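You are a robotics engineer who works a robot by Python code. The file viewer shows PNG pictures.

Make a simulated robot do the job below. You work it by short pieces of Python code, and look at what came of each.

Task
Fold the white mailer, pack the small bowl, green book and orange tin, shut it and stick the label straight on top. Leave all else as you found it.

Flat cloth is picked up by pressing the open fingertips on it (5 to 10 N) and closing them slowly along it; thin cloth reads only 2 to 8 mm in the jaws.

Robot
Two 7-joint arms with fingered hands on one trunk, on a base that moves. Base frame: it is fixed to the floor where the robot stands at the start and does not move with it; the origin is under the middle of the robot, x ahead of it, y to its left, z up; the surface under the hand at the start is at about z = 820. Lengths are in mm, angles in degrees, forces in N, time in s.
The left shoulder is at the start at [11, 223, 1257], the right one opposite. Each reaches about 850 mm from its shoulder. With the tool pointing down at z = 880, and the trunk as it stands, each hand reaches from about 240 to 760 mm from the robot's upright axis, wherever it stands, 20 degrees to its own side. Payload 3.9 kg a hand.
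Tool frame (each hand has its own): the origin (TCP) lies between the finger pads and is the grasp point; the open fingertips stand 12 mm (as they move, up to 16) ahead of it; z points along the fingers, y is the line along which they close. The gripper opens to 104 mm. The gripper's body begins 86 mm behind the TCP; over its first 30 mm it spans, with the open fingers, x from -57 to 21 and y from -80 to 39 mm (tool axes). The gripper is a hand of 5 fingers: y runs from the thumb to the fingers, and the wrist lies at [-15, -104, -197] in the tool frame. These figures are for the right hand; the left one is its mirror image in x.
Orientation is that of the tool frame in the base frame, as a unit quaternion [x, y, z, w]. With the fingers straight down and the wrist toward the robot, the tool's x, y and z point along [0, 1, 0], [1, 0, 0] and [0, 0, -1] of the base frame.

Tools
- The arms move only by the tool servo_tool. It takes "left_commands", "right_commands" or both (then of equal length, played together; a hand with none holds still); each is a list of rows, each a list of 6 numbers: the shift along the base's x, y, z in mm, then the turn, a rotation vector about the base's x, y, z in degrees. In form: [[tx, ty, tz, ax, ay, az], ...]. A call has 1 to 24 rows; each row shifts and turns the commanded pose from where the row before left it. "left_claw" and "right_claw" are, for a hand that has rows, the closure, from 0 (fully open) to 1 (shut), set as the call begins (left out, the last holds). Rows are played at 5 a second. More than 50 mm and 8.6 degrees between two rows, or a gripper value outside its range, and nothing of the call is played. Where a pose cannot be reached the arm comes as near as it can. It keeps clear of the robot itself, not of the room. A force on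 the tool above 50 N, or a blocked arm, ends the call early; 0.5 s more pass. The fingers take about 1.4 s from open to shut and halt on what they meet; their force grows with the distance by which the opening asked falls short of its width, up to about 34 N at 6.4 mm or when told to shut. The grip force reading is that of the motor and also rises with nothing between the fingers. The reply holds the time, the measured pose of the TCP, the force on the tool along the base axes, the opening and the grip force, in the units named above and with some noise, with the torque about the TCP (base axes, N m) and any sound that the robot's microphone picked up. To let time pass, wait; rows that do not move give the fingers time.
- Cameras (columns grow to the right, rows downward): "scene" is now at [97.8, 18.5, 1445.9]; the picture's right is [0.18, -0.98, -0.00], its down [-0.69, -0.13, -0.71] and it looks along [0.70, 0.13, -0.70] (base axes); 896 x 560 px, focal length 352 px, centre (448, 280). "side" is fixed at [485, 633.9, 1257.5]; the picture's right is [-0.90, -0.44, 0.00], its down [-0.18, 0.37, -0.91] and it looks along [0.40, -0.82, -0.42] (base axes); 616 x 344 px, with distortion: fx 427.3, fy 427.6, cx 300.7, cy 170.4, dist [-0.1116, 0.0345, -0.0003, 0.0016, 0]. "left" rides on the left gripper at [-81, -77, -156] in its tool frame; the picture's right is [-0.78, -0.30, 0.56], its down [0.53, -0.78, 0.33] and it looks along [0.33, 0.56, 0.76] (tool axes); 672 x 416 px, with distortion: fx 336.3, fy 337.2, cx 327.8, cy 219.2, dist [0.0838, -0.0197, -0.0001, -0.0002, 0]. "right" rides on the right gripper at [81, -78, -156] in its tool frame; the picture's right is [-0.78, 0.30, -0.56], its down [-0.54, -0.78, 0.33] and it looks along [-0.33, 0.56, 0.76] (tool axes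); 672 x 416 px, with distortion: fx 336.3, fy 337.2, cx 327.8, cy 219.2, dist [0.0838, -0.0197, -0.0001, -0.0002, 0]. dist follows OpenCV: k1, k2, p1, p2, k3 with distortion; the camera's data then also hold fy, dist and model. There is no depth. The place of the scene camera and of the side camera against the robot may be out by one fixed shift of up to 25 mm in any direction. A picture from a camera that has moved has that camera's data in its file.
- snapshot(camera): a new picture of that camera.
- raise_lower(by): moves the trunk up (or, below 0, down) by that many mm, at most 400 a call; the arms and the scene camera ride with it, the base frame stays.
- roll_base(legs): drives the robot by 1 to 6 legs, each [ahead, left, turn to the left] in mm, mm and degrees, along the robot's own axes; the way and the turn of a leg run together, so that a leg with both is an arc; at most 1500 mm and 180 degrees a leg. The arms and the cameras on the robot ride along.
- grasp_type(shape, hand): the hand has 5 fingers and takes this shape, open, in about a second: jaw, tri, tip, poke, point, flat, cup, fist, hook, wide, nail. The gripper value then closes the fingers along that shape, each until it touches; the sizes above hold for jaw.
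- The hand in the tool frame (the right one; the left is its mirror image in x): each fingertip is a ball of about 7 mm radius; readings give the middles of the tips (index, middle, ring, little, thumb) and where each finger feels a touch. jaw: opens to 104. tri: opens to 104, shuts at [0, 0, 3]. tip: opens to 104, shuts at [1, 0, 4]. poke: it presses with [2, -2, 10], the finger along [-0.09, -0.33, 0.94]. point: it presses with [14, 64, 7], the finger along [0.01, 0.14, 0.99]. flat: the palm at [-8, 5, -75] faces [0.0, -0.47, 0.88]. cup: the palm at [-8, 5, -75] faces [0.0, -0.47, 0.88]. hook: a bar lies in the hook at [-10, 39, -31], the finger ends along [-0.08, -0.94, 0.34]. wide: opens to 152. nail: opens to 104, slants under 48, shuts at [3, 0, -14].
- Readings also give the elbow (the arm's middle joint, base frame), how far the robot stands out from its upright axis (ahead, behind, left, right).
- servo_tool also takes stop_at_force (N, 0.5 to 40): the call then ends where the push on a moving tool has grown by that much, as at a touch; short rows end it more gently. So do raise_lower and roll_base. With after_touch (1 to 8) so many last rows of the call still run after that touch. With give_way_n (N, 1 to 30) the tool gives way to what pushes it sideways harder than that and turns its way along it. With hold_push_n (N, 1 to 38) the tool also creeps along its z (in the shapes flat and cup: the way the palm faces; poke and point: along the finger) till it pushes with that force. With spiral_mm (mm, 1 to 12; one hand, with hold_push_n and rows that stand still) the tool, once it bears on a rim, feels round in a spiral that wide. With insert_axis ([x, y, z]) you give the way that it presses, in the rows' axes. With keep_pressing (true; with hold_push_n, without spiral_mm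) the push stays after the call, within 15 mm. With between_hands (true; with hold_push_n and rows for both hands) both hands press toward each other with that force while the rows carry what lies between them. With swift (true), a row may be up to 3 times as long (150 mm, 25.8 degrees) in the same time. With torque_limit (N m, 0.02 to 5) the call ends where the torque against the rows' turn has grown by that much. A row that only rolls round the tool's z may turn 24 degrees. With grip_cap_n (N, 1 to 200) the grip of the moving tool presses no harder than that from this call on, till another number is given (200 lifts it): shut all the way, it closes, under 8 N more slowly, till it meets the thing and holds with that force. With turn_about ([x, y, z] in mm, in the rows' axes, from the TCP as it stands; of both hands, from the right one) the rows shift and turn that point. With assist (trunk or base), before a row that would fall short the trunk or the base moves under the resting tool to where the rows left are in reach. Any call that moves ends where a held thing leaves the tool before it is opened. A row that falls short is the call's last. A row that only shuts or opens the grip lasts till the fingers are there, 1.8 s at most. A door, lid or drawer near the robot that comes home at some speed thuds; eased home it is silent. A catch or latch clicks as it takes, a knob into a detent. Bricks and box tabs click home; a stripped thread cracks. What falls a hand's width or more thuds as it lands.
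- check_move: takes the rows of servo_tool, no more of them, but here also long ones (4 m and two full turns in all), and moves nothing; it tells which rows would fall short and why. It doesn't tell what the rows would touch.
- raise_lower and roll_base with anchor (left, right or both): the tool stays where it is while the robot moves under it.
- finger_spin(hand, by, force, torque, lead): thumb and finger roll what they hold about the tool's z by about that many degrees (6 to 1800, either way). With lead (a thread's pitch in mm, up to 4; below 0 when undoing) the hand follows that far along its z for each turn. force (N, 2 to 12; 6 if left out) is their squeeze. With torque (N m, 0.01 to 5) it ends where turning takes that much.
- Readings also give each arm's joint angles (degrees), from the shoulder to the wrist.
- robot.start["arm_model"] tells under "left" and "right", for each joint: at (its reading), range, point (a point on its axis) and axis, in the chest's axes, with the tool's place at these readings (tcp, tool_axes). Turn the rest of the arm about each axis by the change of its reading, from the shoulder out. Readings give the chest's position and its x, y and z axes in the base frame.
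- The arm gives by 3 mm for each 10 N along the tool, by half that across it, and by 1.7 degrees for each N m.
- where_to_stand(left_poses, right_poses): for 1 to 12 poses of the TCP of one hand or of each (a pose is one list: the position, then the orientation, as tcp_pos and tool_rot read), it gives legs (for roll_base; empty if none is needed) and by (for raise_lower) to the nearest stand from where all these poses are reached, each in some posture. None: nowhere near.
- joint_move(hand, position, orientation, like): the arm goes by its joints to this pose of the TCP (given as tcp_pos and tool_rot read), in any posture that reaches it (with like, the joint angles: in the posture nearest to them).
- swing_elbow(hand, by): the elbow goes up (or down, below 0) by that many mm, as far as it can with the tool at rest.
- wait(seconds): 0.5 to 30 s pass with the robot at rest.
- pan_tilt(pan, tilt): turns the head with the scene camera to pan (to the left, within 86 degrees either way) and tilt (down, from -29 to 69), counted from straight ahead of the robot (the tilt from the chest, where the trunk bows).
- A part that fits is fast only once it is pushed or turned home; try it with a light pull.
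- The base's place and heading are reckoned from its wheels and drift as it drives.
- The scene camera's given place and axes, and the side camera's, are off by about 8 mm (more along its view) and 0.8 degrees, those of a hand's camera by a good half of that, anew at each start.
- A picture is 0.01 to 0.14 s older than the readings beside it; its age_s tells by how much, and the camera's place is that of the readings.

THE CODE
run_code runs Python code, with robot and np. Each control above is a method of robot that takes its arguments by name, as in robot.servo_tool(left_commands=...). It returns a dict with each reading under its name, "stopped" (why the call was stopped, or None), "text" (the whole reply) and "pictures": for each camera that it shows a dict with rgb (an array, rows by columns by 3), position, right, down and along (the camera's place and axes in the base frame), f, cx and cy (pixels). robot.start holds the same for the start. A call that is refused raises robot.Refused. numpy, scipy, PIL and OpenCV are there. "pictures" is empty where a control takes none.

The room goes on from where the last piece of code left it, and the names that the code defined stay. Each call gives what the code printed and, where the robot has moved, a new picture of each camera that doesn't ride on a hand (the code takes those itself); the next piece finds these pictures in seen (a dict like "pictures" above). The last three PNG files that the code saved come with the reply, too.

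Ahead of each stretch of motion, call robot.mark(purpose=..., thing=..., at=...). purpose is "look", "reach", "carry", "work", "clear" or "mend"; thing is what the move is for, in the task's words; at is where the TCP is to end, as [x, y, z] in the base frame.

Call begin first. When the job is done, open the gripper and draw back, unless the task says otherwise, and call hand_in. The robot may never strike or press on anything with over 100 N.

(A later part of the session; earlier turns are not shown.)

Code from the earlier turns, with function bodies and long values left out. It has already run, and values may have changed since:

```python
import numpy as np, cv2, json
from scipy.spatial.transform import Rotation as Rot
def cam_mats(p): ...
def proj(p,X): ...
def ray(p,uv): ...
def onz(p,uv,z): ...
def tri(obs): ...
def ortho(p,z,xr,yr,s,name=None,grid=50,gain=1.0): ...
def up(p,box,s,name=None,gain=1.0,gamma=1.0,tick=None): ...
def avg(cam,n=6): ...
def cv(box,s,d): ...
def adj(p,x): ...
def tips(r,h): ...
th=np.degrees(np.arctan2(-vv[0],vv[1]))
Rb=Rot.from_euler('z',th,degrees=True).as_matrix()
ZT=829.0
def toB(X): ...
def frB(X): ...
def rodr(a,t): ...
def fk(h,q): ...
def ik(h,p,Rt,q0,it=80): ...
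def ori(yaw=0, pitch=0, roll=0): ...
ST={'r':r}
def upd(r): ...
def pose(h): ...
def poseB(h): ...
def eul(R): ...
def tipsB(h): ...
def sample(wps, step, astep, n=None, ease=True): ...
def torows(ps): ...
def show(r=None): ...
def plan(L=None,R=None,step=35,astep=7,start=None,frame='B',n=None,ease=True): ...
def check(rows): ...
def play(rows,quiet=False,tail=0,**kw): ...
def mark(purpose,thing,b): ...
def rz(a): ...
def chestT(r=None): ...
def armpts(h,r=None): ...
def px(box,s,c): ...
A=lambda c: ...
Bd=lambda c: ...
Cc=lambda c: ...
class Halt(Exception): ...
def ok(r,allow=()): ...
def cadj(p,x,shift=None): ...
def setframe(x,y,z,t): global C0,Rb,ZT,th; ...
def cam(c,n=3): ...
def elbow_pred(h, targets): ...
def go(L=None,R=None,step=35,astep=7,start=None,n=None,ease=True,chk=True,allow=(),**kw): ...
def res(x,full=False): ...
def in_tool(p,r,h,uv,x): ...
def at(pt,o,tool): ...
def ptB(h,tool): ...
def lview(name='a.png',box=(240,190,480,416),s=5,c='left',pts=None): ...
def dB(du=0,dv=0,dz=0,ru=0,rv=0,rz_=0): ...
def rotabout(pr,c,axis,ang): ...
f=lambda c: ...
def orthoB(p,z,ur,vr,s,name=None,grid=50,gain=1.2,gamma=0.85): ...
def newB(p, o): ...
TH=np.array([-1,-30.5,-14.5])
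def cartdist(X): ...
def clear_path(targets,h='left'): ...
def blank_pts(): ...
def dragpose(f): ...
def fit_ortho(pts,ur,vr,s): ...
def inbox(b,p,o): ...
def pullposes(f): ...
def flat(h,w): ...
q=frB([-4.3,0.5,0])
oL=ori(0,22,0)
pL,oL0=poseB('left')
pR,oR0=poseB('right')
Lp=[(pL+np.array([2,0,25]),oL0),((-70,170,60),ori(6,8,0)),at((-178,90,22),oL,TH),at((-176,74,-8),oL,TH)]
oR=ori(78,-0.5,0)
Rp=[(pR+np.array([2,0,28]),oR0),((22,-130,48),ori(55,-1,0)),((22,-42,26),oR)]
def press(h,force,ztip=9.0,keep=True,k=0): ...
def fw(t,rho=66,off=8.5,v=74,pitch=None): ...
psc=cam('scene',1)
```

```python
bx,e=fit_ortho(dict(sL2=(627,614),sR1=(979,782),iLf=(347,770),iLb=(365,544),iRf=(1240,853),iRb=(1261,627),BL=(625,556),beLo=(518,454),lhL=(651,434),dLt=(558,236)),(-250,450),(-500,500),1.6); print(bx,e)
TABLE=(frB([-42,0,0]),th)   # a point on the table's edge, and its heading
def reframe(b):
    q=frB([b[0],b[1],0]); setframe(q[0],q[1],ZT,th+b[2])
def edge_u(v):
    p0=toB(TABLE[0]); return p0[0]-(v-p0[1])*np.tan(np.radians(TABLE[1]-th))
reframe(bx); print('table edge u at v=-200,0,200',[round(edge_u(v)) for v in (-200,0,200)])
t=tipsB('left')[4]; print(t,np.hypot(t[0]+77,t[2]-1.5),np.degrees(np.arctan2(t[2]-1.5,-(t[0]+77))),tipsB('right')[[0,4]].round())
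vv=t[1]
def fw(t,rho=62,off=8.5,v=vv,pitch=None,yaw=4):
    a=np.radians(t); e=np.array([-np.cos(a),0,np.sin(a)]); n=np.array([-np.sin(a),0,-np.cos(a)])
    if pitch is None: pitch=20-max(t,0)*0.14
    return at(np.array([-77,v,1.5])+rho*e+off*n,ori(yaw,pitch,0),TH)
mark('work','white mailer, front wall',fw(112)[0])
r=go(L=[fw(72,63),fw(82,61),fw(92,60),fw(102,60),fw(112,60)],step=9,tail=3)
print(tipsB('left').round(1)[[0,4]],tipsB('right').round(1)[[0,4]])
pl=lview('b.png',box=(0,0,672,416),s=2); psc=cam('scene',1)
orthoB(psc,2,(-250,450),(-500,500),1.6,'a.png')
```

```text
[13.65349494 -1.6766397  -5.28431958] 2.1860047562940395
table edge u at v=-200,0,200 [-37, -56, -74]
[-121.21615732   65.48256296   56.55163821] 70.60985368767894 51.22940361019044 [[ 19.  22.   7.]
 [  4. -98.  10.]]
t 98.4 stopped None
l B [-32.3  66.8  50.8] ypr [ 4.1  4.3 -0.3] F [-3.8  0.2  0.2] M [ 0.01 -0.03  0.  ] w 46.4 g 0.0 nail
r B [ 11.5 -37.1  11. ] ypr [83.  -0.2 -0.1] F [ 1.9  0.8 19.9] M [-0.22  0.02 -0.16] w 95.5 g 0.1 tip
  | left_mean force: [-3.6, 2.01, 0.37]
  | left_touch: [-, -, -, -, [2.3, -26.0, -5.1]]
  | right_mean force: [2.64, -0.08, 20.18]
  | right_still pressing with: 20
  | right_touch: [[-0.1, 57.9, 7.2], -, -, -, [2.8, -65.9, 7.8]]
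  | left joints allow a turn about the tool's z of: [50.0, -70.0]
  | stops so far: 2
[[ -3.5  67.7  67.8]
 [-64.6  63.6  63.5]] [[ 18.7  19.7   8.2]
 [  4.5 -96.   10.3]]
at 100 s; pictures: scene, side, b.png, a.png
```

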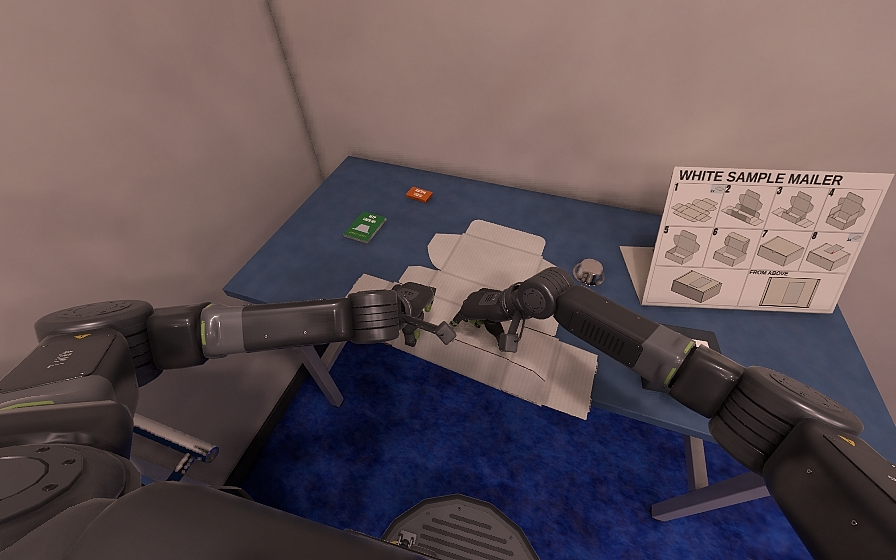

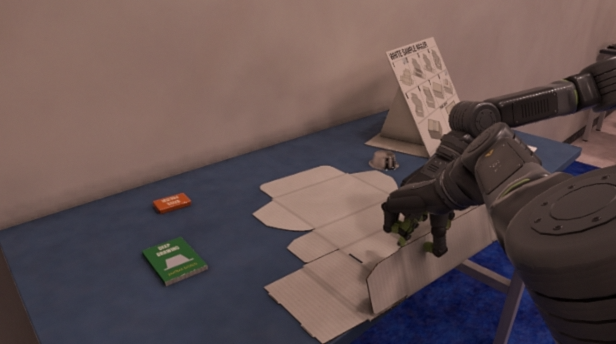

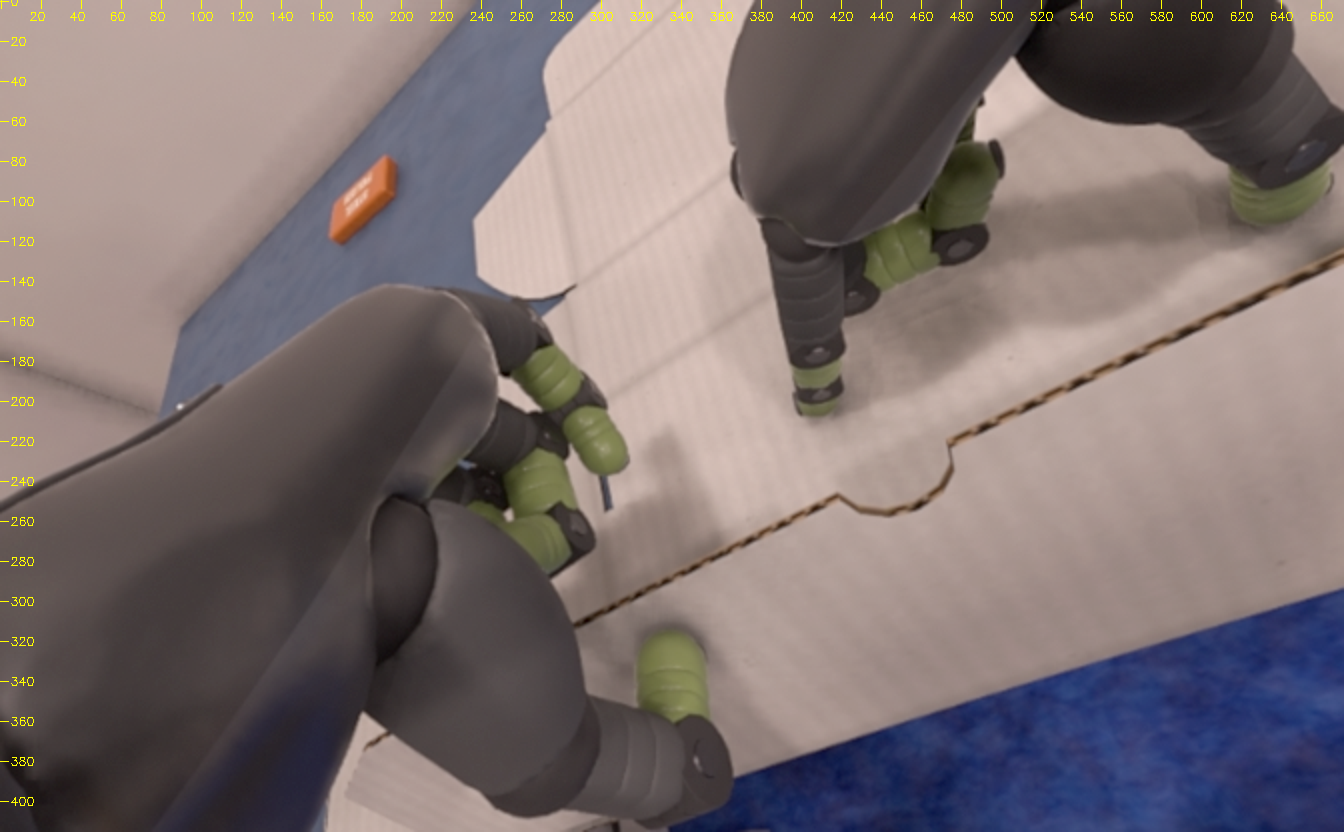

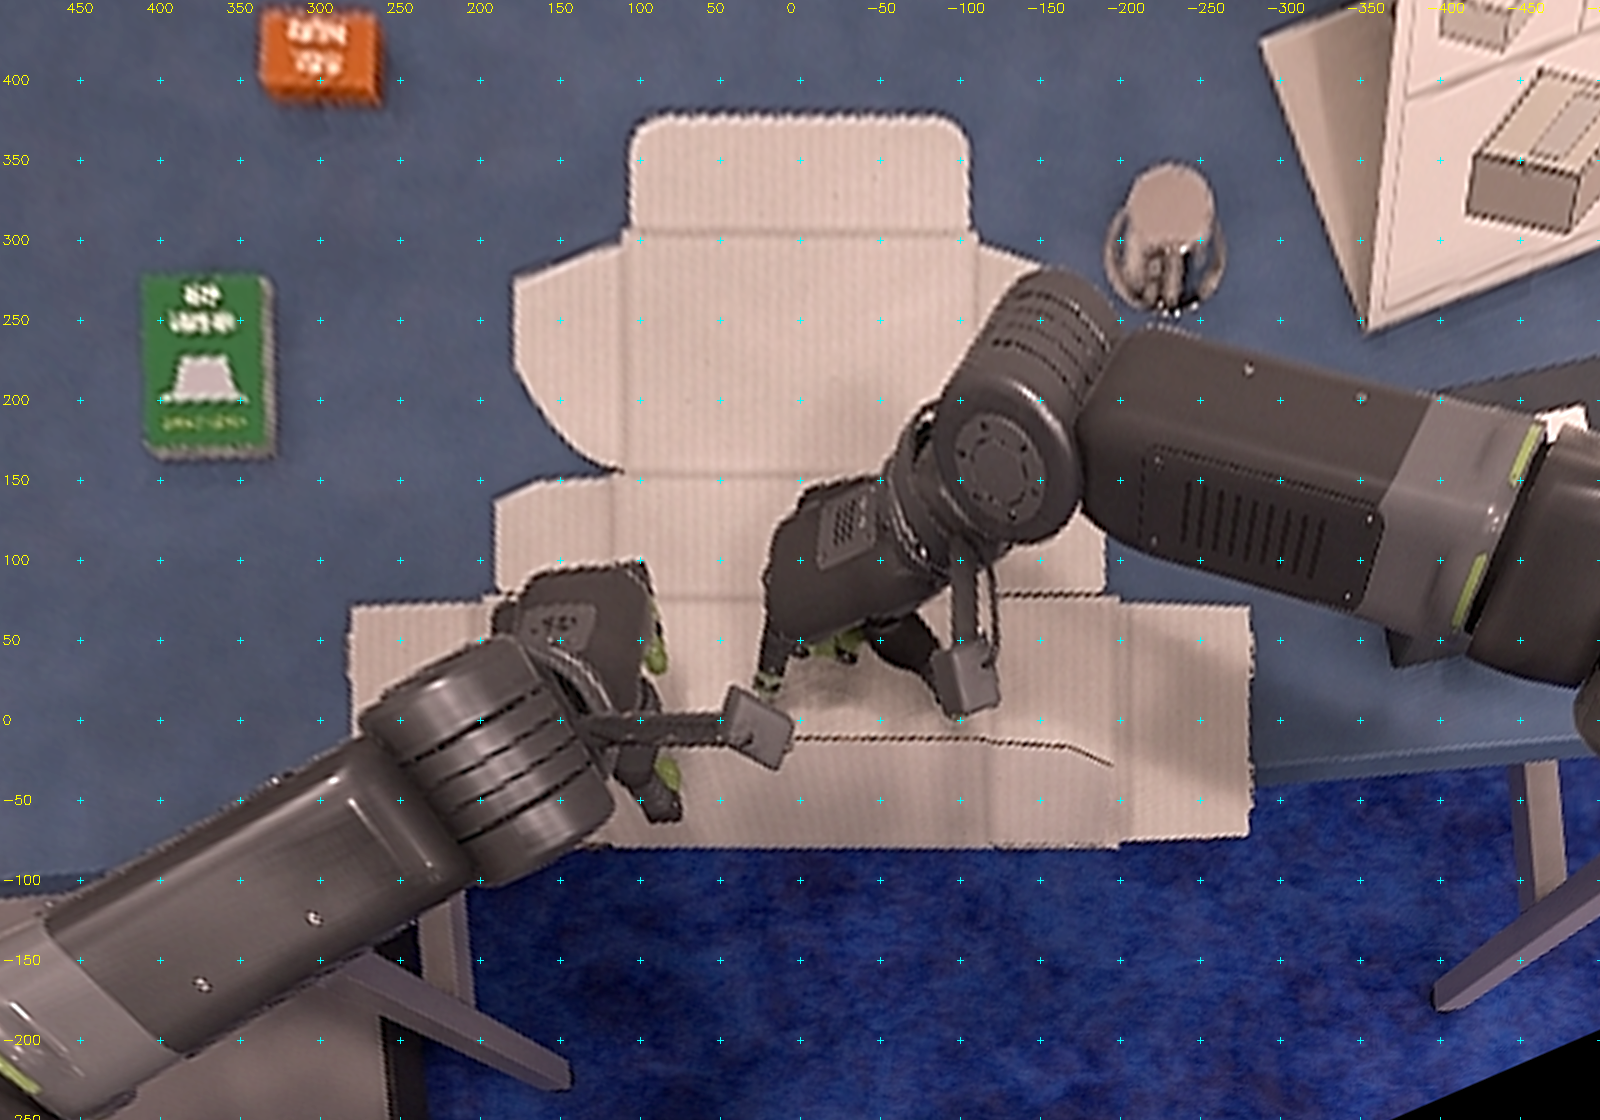

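```python
def ang_from_px(p,uv,H,axis,e0,e1,rad):
    # angle of a panel whose point at distance rad from the hinge is seen at pixel uv
    t,v=ray(p,[uv]); t=toB(t)-np.array(H,float); v=Rb.T@v[0]; E=np.array([e0,e1],float)
    a=E@v; b=E@t; A=a@a; Bq=2*a@b; Cq=b@b-rad**2; D=Bq*Bq-4*A*Cq
    if D<0: return None
    out=[]
    for s in [(-Bq-np.sqrt(D))/(2*A),(-Bq+np.sqrt(D))/(2*A)]:
        x=b+s*a; out.append((round(float(np.degrees(np.arctan2(x[1],x[0]))),1),round(float((t+s*v)@np.array(axis)),1)))
    return out
fwang=lambda p,uv:ang_from_px(p,uv,(-77,0,1.5),(0,1,0),(-1,0,0),(0,0,1),76.5)
print(fwang(pl,(419,247)),fwang(pl,(475,220)))
r=go(L=[fw(100,60),fw(88,60),fw(78,60)],step=10,tail=3)
pl=lview('b.png',box=(0,0,672,416),s=2)
```

```text
[(112.1, 12.3), (-165.8, 32.7)] [(112.0, -10.5), (-165.7, -6.7)]
t 104.0 stopped None
l B [-64.9  70.3  48.5] ypr [4.1 8.8 0.4] F [-1.3 -0.2 -0.3] M [0.   0.01 0.02] w 45.7 g 0.1 nail
r B [ 11.3 -36.6  11.1] ypr [83.  -0.1 -0.1] F [ 1.2  1.1 19.6] M [-0.05  0.04 -0.2 ] w 94.2 g 0.1 tip
  | left_mean force: [-0.64, 0.67, 0.03]
  | left_touch: [-, -, -, -, [-1.3, -24.3, -15.0]]
  | right_mean force: [1.77, 0.49, 20.62]
  | right_still pressing with: 20
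  | right_touch: [[0.0, 56.4, 6.8], -, -, -, [2.6, -65.9, 6.4]]
  | left joints allow a turn about the tool's z of: [60.0, -70.0]
  | stops so far: 2
at 105 s; pictures: scene, side, b.png
```

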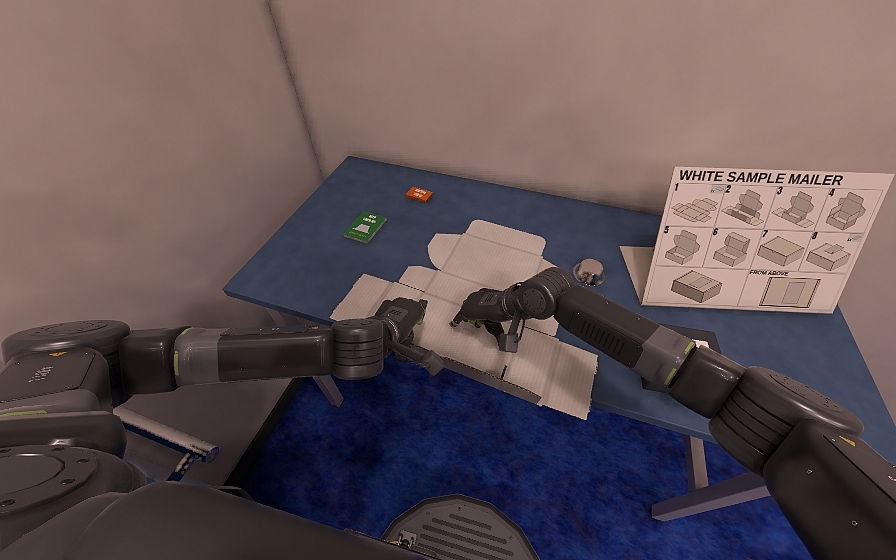

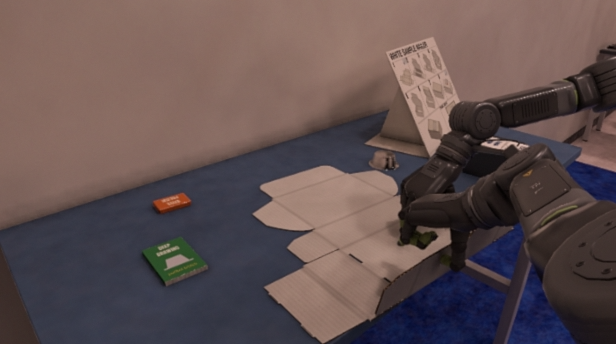

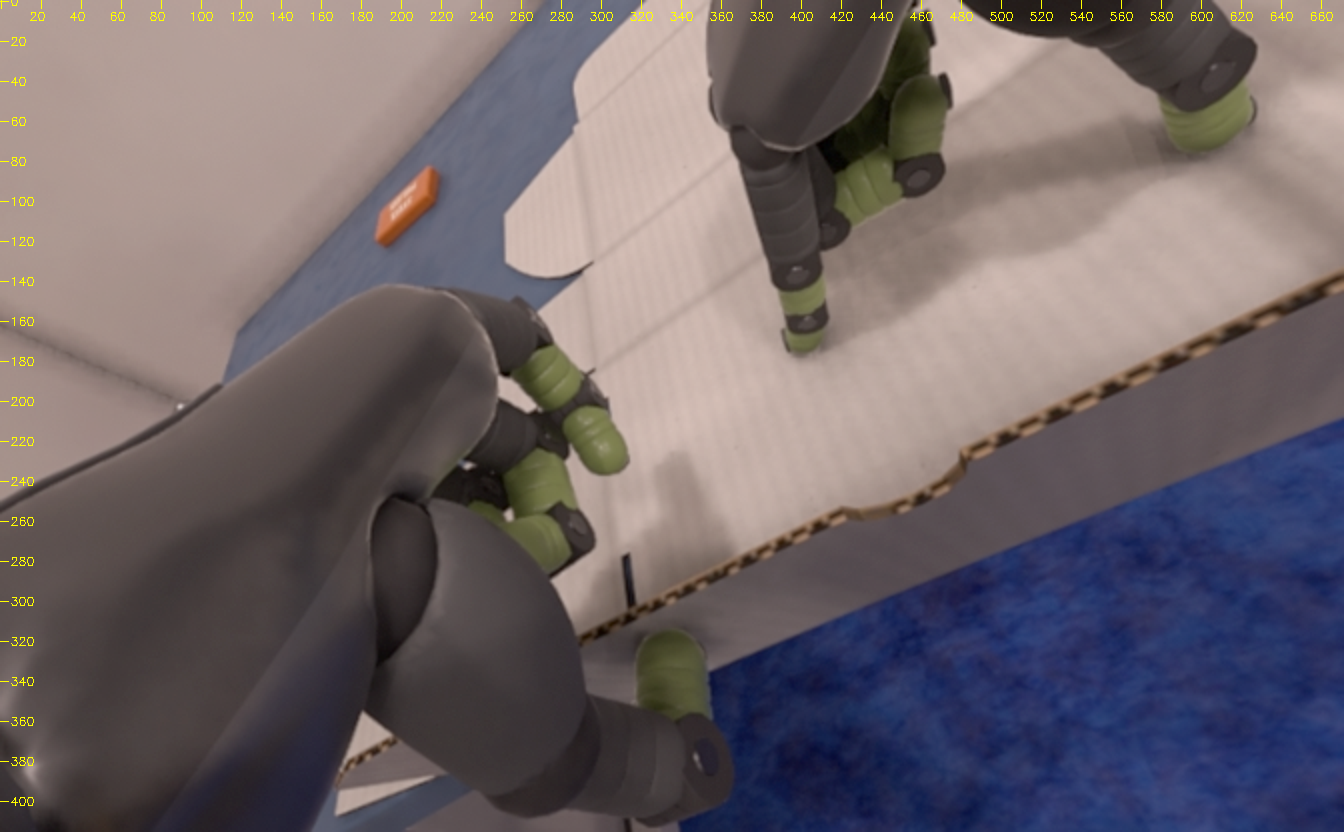

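```python
print(fwang(pl,(422,256)))
r=go(L=[fw(95,60),fw(110,61),fw(122,62),fw(133,62)],step=12,tail=3)
pl=lview('a.png',box=(0,0,672,416),s=2); pl1=pl
r=go(L=[fw(120,62),fw(105,62),fw(90,62),fw(78,63)],step=14,tail=2)
pl=lview('b.png',box=(0,0,672,416),s=2)
```

```text
[(78.6, 13.0), (-138.4, 45.5)]
t 108.8 stopped None
l B [-11.   67.4  38.5] ypr [ 3.8  1.5 -0.5] F [-3.3  1.   1.7] M [-0.06  0.05 -0.02] w 45.8 g 0.1 nail
r B [ 10.6 -37.7   9.9] ypr [83.1 -0.7 -0.2] F [ 0.8 -1.5 20.2] M [-0.45  0.1  -0.18] w 95.0 g 0.0 tip
  | left_mean force: [-3.05, 1.88, 1.52]
  | left_touch: [-, -, -, -, [1.9, -25.9, -6.7]]
  | right_mean force: [0.15, -0.74, 20.93]
  | right_still pressing with: 20
  | right_touch: [[-0.9, 59.3, 5.4], -, -, -, [2.9, -64.4, 7.2]]
  | left joints allow a turn about the tool's z of: [50.0, -120.0]
  | stops so far: 2
t 111.7 stopped None
l B [-65.8  68.5  50.3] ypr [4.4 8.8 0.1] F [0.3 0.1 0.4] M [0.   0.   0.03] w 45.9 g 0.1 nail
r B [ 10.6 -37.9   9.9] ypr [83.2 -0.8 -0.1] F [-0.9 -0.7 20.3] M [-0.51  0.13 -0.2 ] w 95.0 g 0.1 tip
  | left_mean force: [-0.19, 0.7, -0.23]
  | right_mean force: [-0.6, -1.41, 20.96]
  | right_still pressing with: 20
  | right_touch: [[-0.6, 59.7, 6.2], -, -, -, [3.0, -64.8, 6.5]]
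  | left joints allow a turn about the tool's z of: [60.0, -70.0]
  | stops so far: 2
at 112 s; pictures: scene, side, a.png, b.png
```

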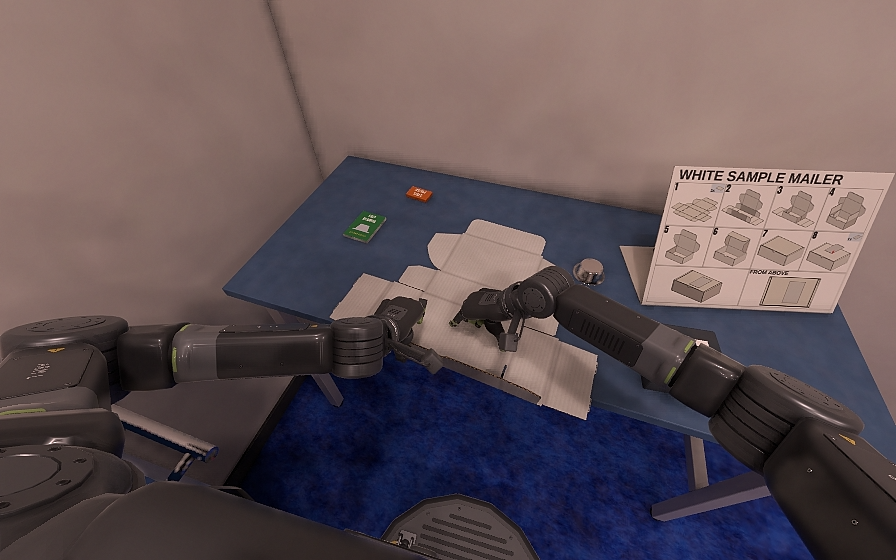

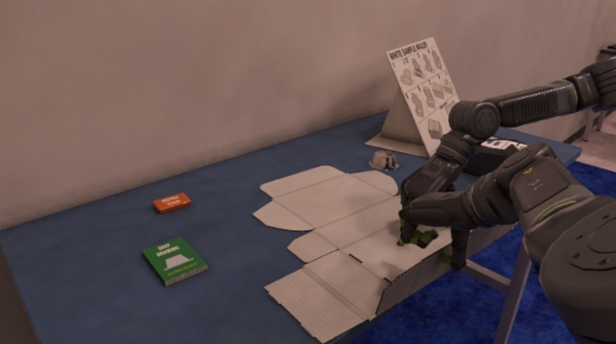

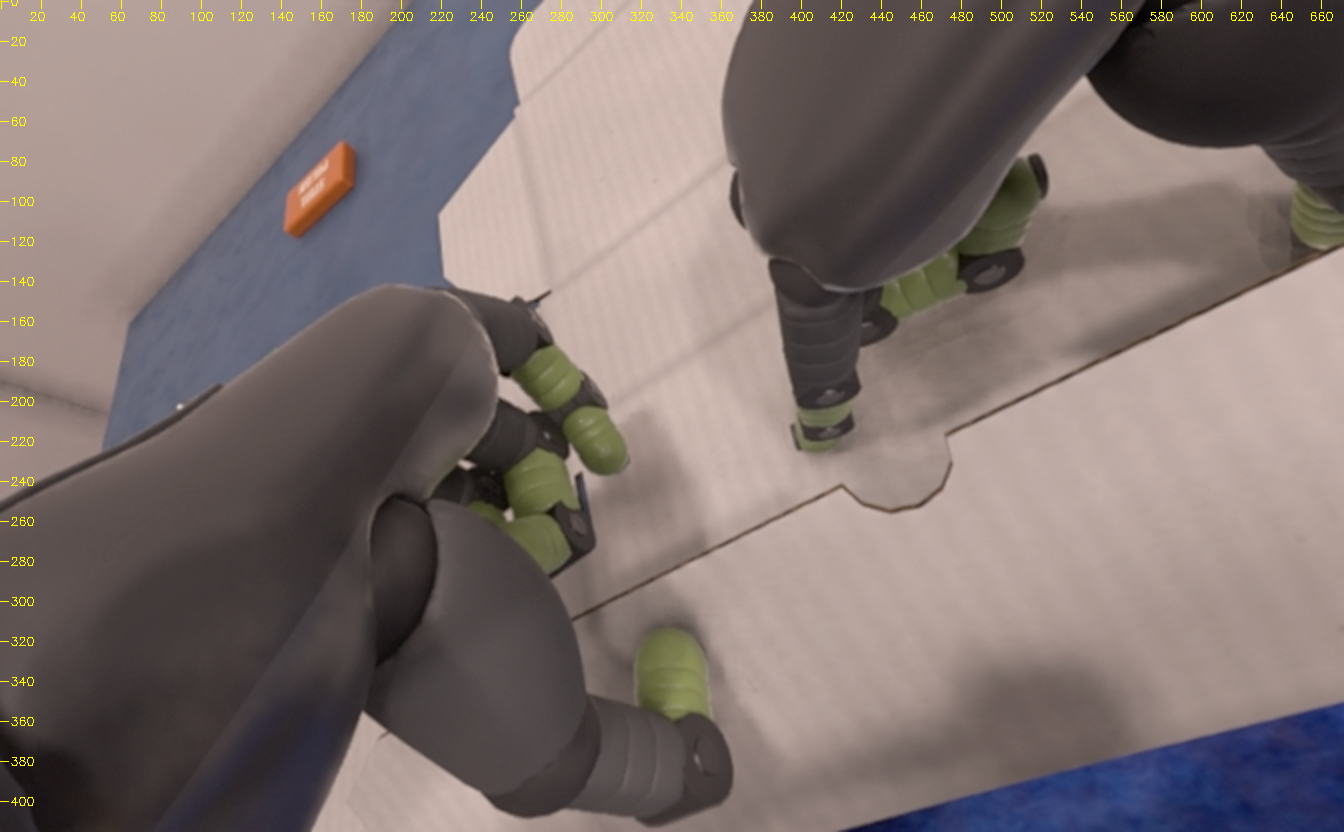

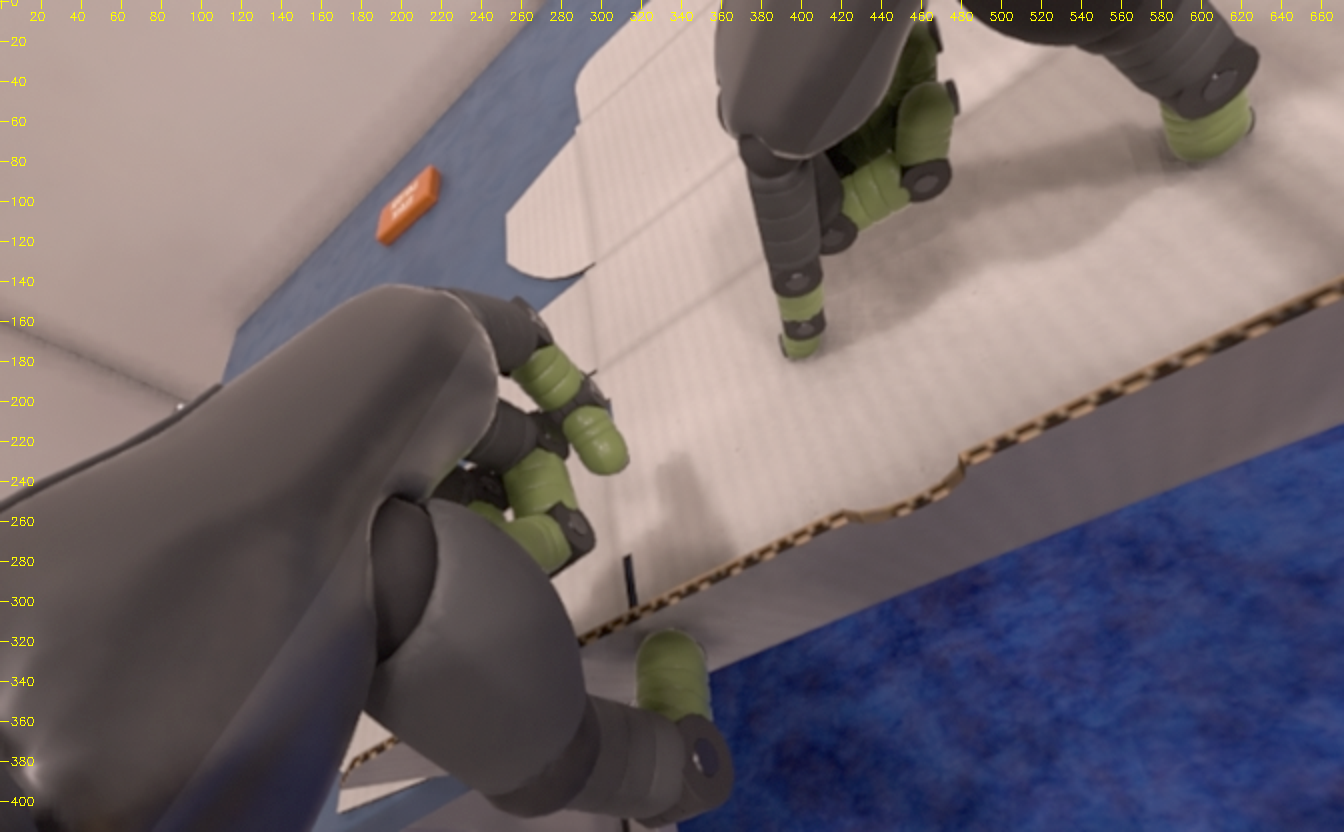

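```python
print(fwang(pl,(422,257)), fwang(pl1,(420,242)))
def Rv(a): return Rot.from_rotvec(np.radians(a)*np.array([0,1.,0])).as_matrix()
def Ru(a): return Rot.from_rotvec(np.radians(a)*np.array([1.,0,0])).as_matrix()
PU=np.array([[1,0,0],[0,0,-1],[0,1,0]],float).T   # right hand palm up, fingers to the left
def side_ori(phi,tau=0,lead=0):
    # phi: turn with the back wall; tau: fingers tilt down; lead: fingertips tilt toward the thumb side
    return Ru(-tau)@Rv(-phi)@Ru(lead)@PU
RING=np.array([-28,33,1.])
def bw(t,rho=58,off=8.5,v=-108,phi=None,tau=None,lead=5):
    a=np.radians(t); e=np.array([np.cos(a),0,np.sin(a)]); n=np.array([np.sin(a),0,-np.cos(a)])
    if phi is None: phi=min(t,88)
    if tau is None: tau=np.interp(t,[20,100],[4,22])
    return at(np.array([77,v,1.5])+rho*e+off*n,side_ori(phi,tau,lead),RING)
pre=at((130,-205,30),side_ori(10,6,0),RING); ins=at((130,-108,28),side_ori(10,6,0),RING)
pR,oR0=poseB('right')
Rp=[(pR+np.array([3,-5,45]),oR0),((60,-170,100),ori(45,0,25)),(pre[0]+np.array([0,-5,30]),side_ori(25,15,0)),pre]
def qpath(h,targets):
    c,A=chestT(); q=np.array(ST['r'][h+'_joint angles'],float); prev=pose(h)
    for p,o in targets:
        for pp,R in sample([prev,(frB(p),Rb@o)],30,7)[1:]:
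            q,e,pts=ik(h,A.T@(pp-c),A.T@R,q,it=14)
        prev=(frB(p),Rb@o); W=toB(pts@A.T+c)
        print(np.round(p),'q',q.round(),'err %.1f'%e,'elbow',W[3].round(),'J6',W[5].round())
full=Rp+[ins,bw(45),bw(70),bw(95),bw(118)]
qpath('right',full)
c=check(plan(R=full,n=24,ease=False))
```

```text
[(79.5, 13.0), (-138.6, 45.3)] [(135.3, 13.1), (175.0, 22.9)]
[ 14. -43.  55.] q [ 56.  15. -77.  77.  69. -51. -19.] err 0.0 elbow [-111. -419.  285.] J6 [  16. -146.  254.]
[  60 -170  100] q [ 49.  35. -60.  86.  78. -51.   7.] err 0.0 elbow [-149. -536.  283.] J6 [  55. -312.  272.]
[ 152. -207.   97.] q [ 42.  33. -47.  72.  79. -54.  99.] err 0.0 elbow [-165. -530.  259.] J6 [  94. -375.  234.]
[ 152. -202.   67.] q [ 42.  26. -43.  56.  91. -61.  93.] err 0.0 elbow [-158. -495.  247.] J6 [ 119. -388.  187.]
[ 152. -105.   65.] q [ 45.  16. -46.  51.  84. -56.  99.] err 0.0 elbow [-143. -432.  244.] J6 [ 119. -291.  185.]
[ 121. -105.   80.] q [ 33.  22. -44.  71.  77. -35.  77.] err 0.0 elbow [-194. -475.  206.] J6 [  49. -299.  164.]
[  84. -102.   90.] q [ 26.  26. -46.  83.  66. -23.  67.] err 0.0 elbow [-224. -501.  195.] J6 [  -3. -296.  159.]
[  49. -101.   89.] q [ 23.  29. -49.  89.  59. -15.  56.] err 0.0 elbow [-240. -520.  193.] J6 [ -39. -298.  151.]
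[  25. -101.   85.] q [ 17.  28. -45.  94.  51. -18.  59.] err 0.0 elbow [-265. -519.  180.] J6 [ -62. -296.  151.]
CHECK: every row is in reach
right fingertips at the last pose, as now bent (base frame): [[609.0, -132.0, 889.0], [532.0, -153.0, 902.0], [523.0, -164.0, 891.0], [517.0, -172.0, 883.0], [498.0, -87.0, 896.0]]
at 114 s; pictures: scene, side
```

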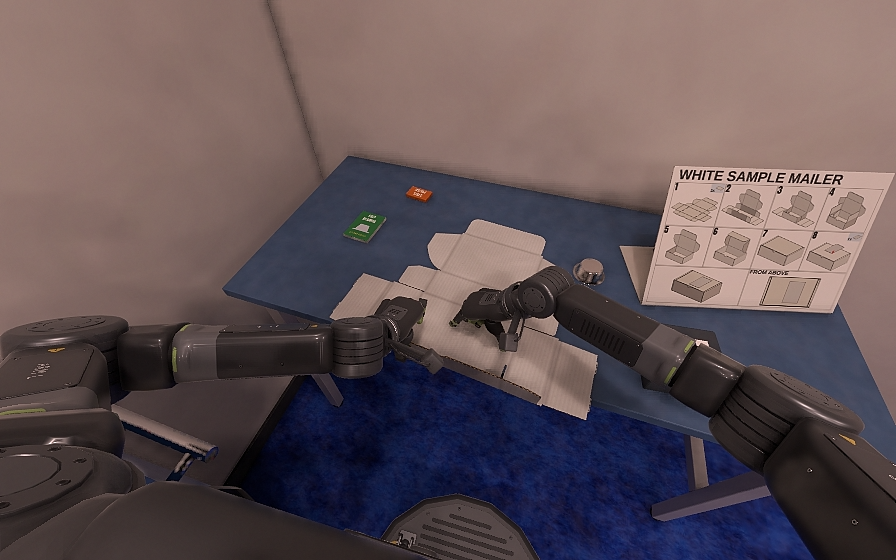

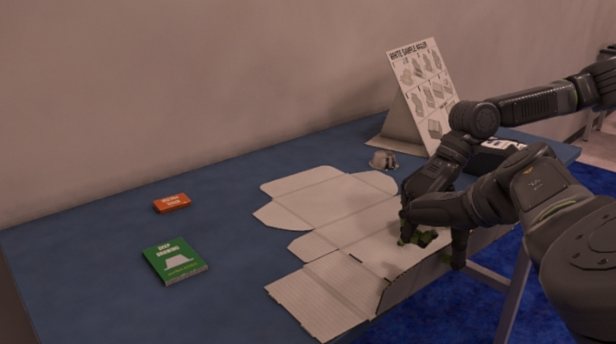

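```python
THo=np.array([0,-59.1,2.2])
pL,oL0=poseB('left'); pR,oR0=poseB('right')
oH=ori(-10,0,0); hold=at((-64,-32,30),oH,THo)
Lp=[(pL+np.array([-4,0,36]),oL0),((-20,30,112),ori(-3,3,0)),(hold[0]+np.array([4,10,68]),oH)]
Rp=[(pR+np.array([3,-8,55]),oR0),((60,-170,105),ori(45,0,25)),(pre[0]+np.array([0,-5,35]),side_ori(25,15,0))]
print(clear_path(Lp+[hold]))
mark('reach','white mailer, back wall',pre[0])
go(Lp,Rp,step=30,astep=7.5,quiet=True)
r=ok(upd(robot.grasp_type(shape='jaw',hand='right')))
show()
go([(hold[0]+np.array([4,0,50]),oH),(hold[0]+np.array([4,0,25]),oH),hold],[pre],step=12,left_claw=0.0,right_claw=0.5)
print(tipsB('left').round(1)[[0,4]],tipsB('right').round(1),ST['r']['right_fingertips'],ST['r']['left_elbow'])
pl=lview('a.png',box=(0,0,672,416),s=2); pr=lview('b.png',box=(0,0,672,416),s=2,c='right'); psc=cam('scene',2)
orthoB(psc,2,(-250,450),(-500,500),1.6,'c.png')
```

```text
(105, array([ 436.,  329., 1092.]), array([ 476.,   32., 1050.]), array([ 48.,  34., -80., 103.,  22., -62.,  59.]))
t 121.6 stopped None
l B [ -0.7 -31.  100.2] ypr [-10.    0.2   0.2] F [ 0.4 -0.   0.6] M [0.   0.01 0.  ] w 46.4 g 0.1 nail
r B [ 151.5 -211.    88.8] ypr [-29.6 -60.9  57.6] F [ 0.8 -0.6  0.9] M [-0.    0.01  0.  ] w 99.4 g 0.1 jaw
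  | stops so far: 2
t 123.6 stopped None
l B [ -5.5 -41.4  33.3] ypr [-10.1  -0.3  -0.1] F [-0.  -0.9 -0.7] M [-0.   -0.01 -0.01] w 95.0 g 0.0 nail
r B [ 152.1 -201.8   69.1] ypr [-28.6 -78.2  60.5] F [0.5 0.2 0. ] M [-0.02  0.    0.03] w 51.6 g 0.0 jaw
  | left joints allow a turn about the tool's z of: [200.0, -80.0]
  | right joints allow a turn about the tool's z of: [30.0, -110.0]
  | stops so far: 2
[[ 52.  -52.1  31.4]
 [-63.5 -30.8  31.7]] [[ 163.4 -201.1   37.3]
 [ 146.8 -201.5   34.8]
 [ 131.6 -205.3   30.9]
 [ 117.7 -218.8   27.6]
 [ 145.7 -195.2  101.7]] [[5.5, 33.1, 3.8], [-11.3, 32.6, 3.8], [-27.0, 34.1, 0.5], [-41.6, 36.1, -12.5], [-0.3, -33.7, 3.3]] [436.9, 334.4, 1093.7]
at 126 s; pictures: scene, side, a.png, b.png, c.png
```

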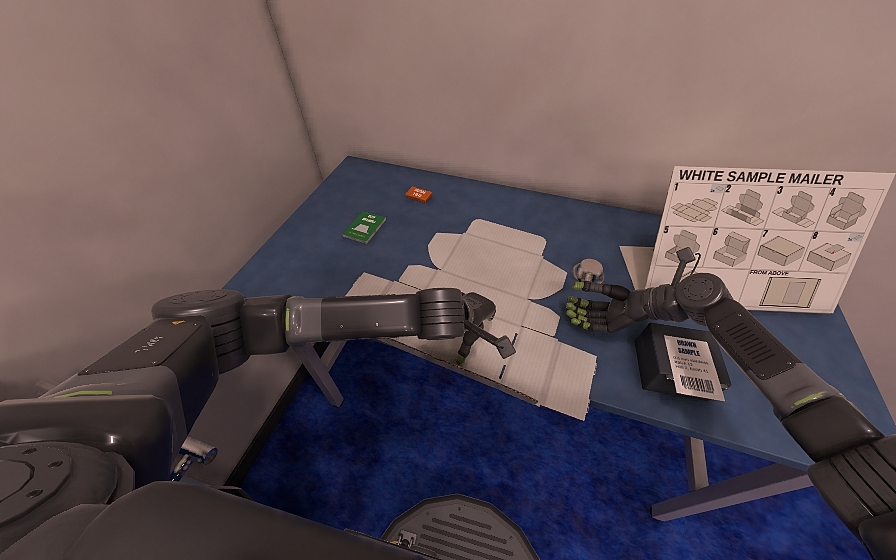

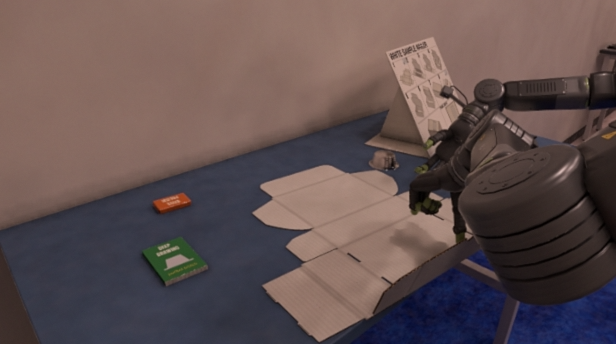

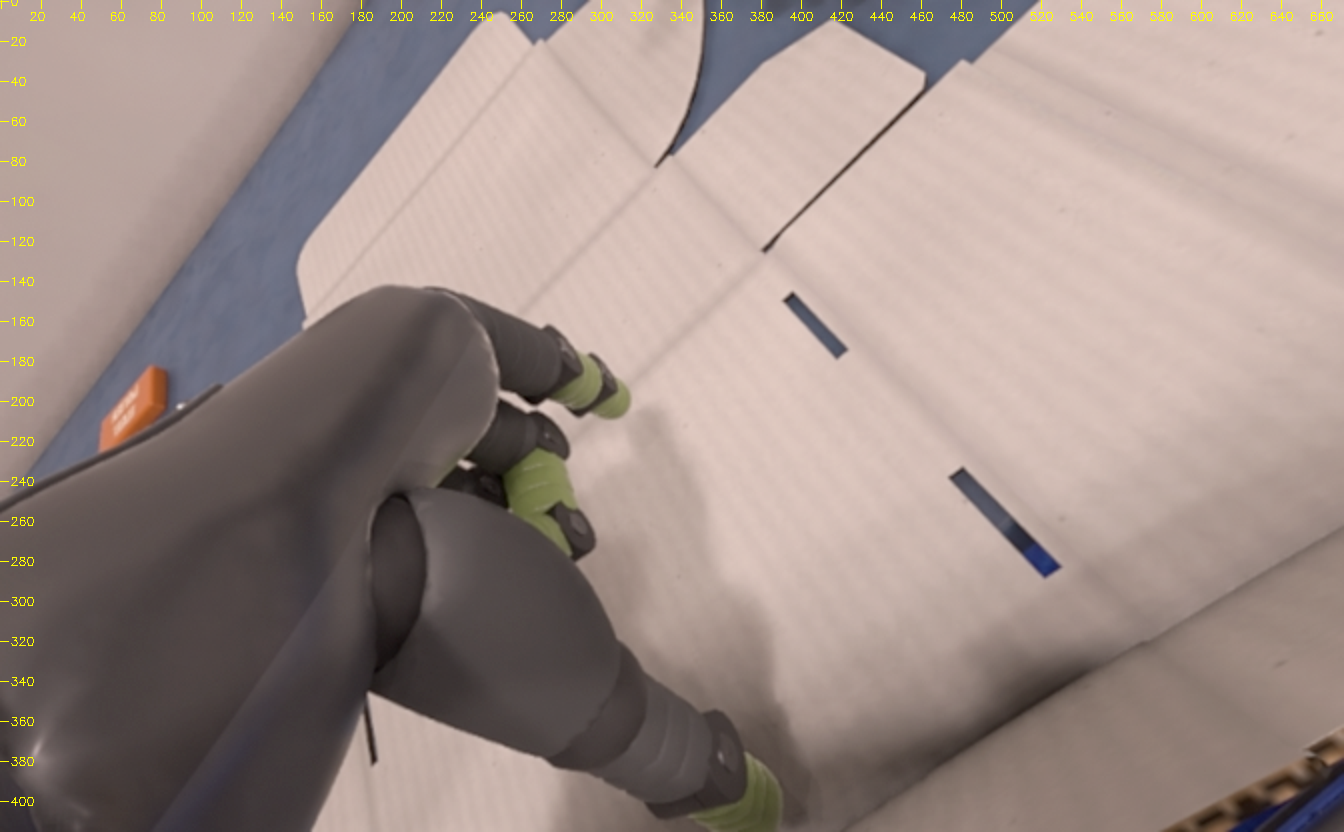

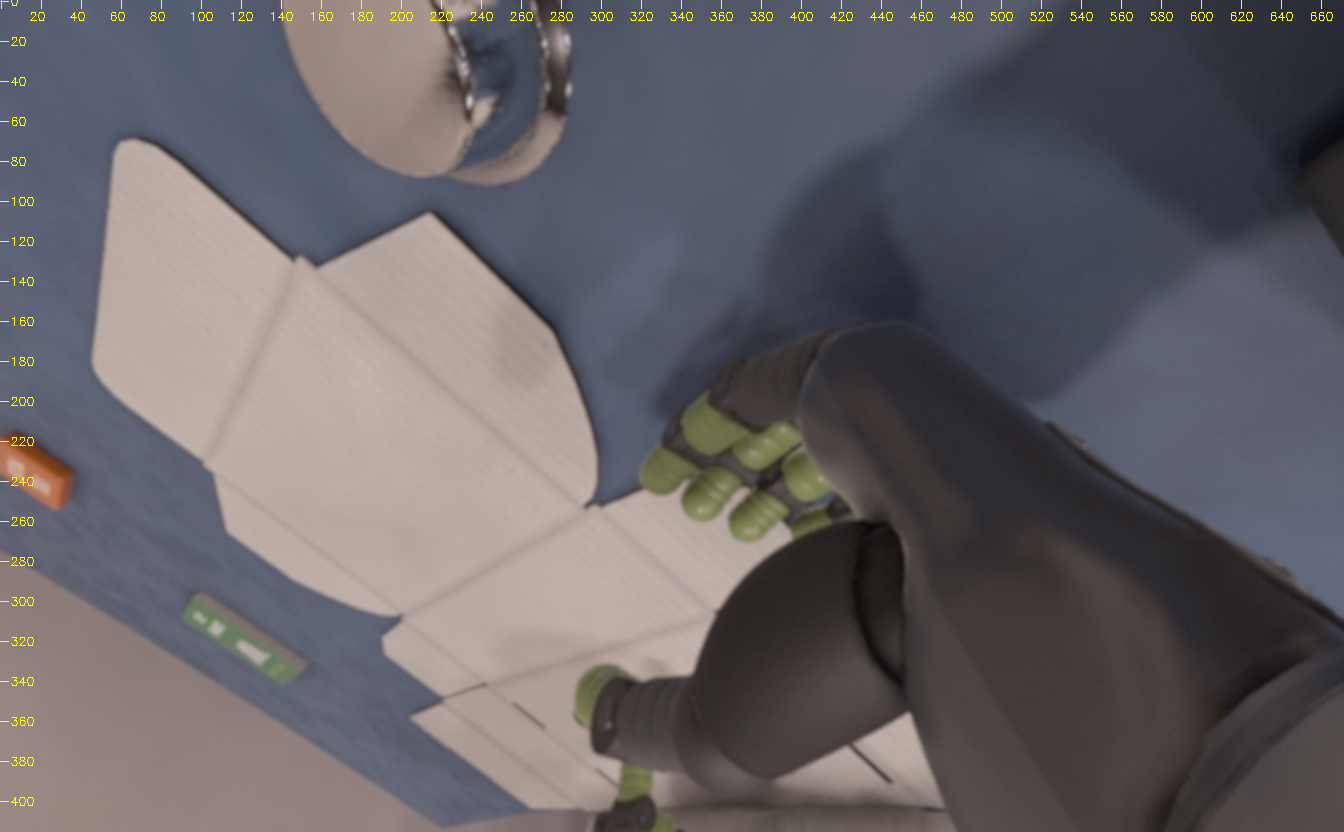

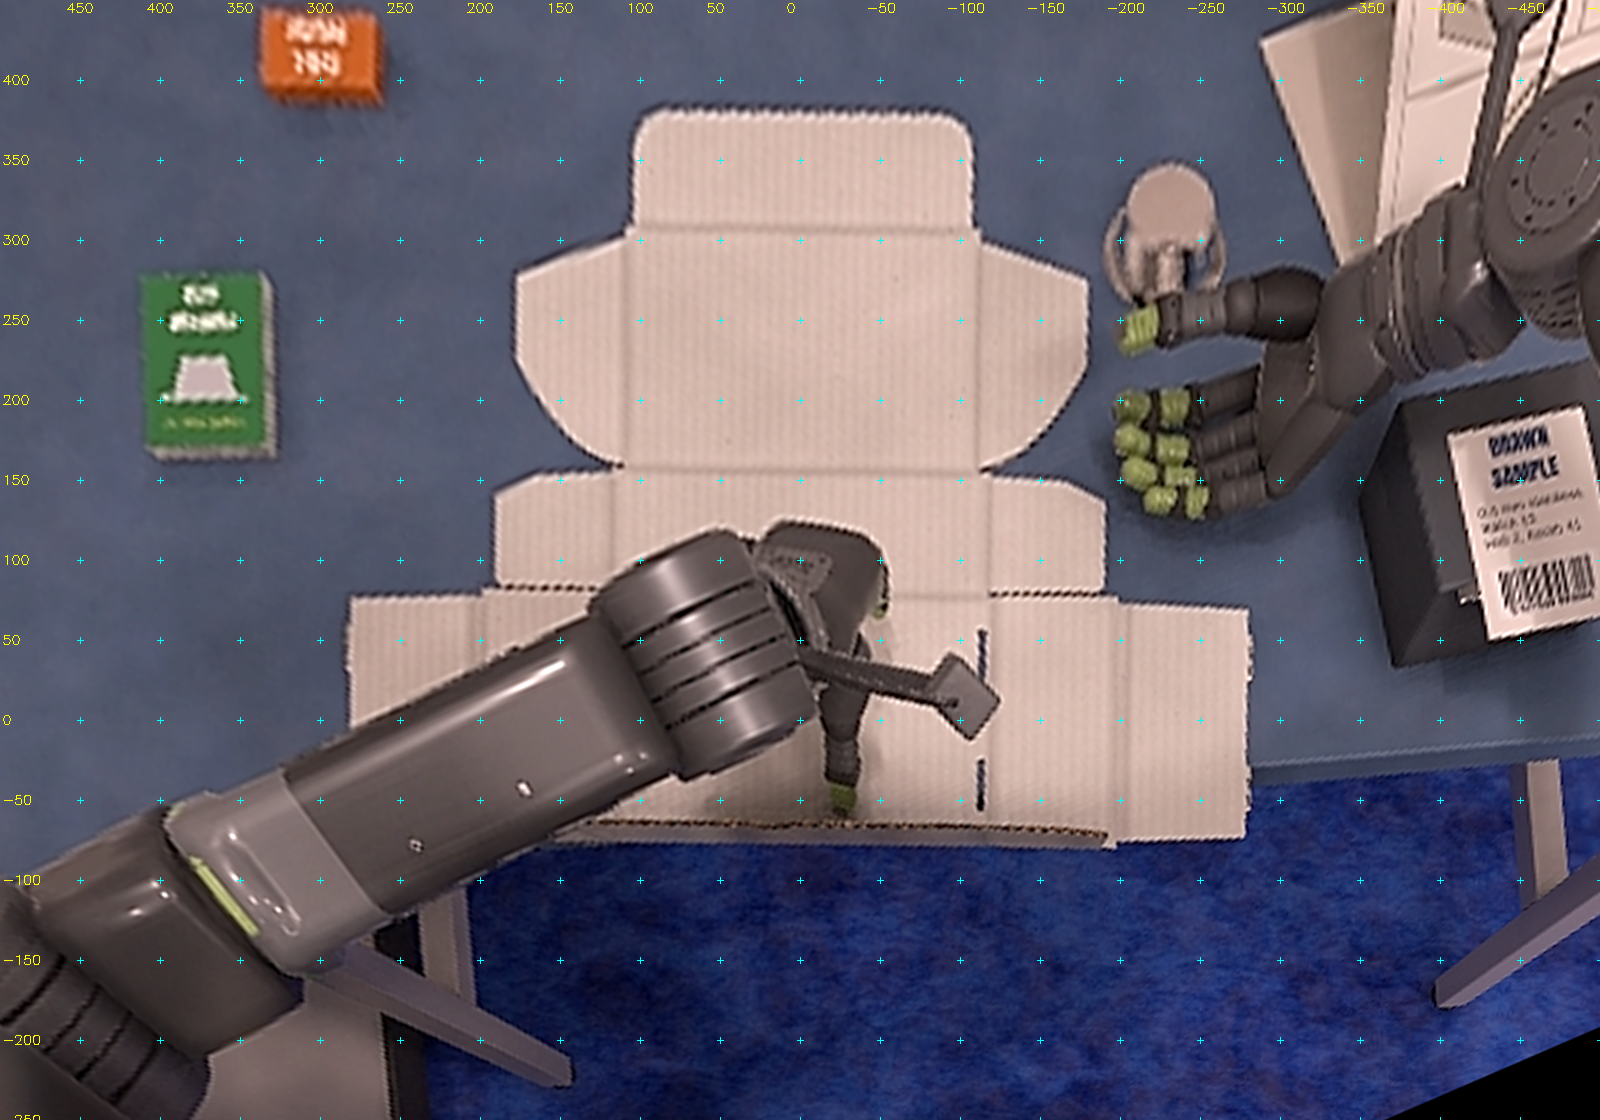

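```python
print(toB(onz(pl,[(503,260),(513,272),(476,238),(530,283)],ZT)).round(1), edge_u(-112), edge_u(-32))
print(ang_from_px(psc,proj(psc,frB([[-66,-60,2]]))[0],(-76,0,1.5),(0,1,0),(-1,0,0),(0,0,1),76.5))
hold=at((-66,-32,12),oH,THo)
mark('work','white mailer, rock it to lift the back wall',hold[0])
go(L=[hold],step=8,quiet=True)
r=ok(play({'left_commands':[dB(0,0,-2),dB(0,0,-1)]},hold_push_n=10))
ax=rz(TABLE[1]-th)@np.array([0,1.,0]); E=np.array([edge_u(0),0,0])
flatpose=poseB('left')
W=[rotabout(flatpose,E,ax,-a) for a in (5,10,15,20)]
r=go(L=W,step=10,astep=3,hold_push_n=16,keep_pressing=True)
print(tipsB('left').round(1)[[0,4]])
pr=lview('b.png',box=(0,0,672,416),s=2,c='right'); psc=cam('scene',1); up(psc,(330,190,700,440),4,'a.png',gamma=0.8,tick=20)
```

```text
[[ -40.4 -112.1    0. ]
 [ -47.4 -111.4    0. ]
 [ -23.9 -110.4    0. ]
 [ -55.2 -113.2    0. ]] -45.53202389856576 -52.93131766404759
[(71.7, -68.5), (-122.1, -52.3)]
t 129.1 stopped None
l B [ -6.  -44.2   8.8] ypr [-10.2   0.2   0.2] F [ 0.7 -0.1 12.6] M [0.04 0.21 0.03] w 95.1 g 0.1 nail
r B [ 152.2 -201.7   68.8] ypr [-28.4 -78.2  60.9] F [-0.8 -0.3  0. ] M [ 0.03 -0.03 -0.01] w 51.7 g 0.0 jaw
  | left_touch: [[0.5, 59.6, 6.4], -, -, -, [1.0, -62.5, 6.3]]
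  | left joints allow a turn about the tool's z of: [40.0, -90.0]
  | stops so far: 2
t 131.5 stopped None
l B [-13.9 -45.3  23.2] ypr [-11.1  18.7   5.8] F [-2.3 -0.1 22. ] M [ 0.25  0.95 -0.12] w 95.2 g 0.0 nail
r B [ 150.9 -200.7   69.2] ypr [-28.1 -78.2  61.1] F [-1.  -0.8  0. ] M [0.   0.04 0.03] w 51.7 g 0.0 jaw
  | left_still pressing with: 16
  | left_touch: [[-2.8, 52.8, 11.8], -, -, -, [0.4, -62.2, 7.4]]
  | left joints allow a turn about the tool's z of: [90.0, -110.0]
  | stops so far: 2
[[ 33.1 -55.1  33. ]
 [-68.9 -34.2   2.5]]
at 133 s; pictures: scene, side, b.png, a.png
```

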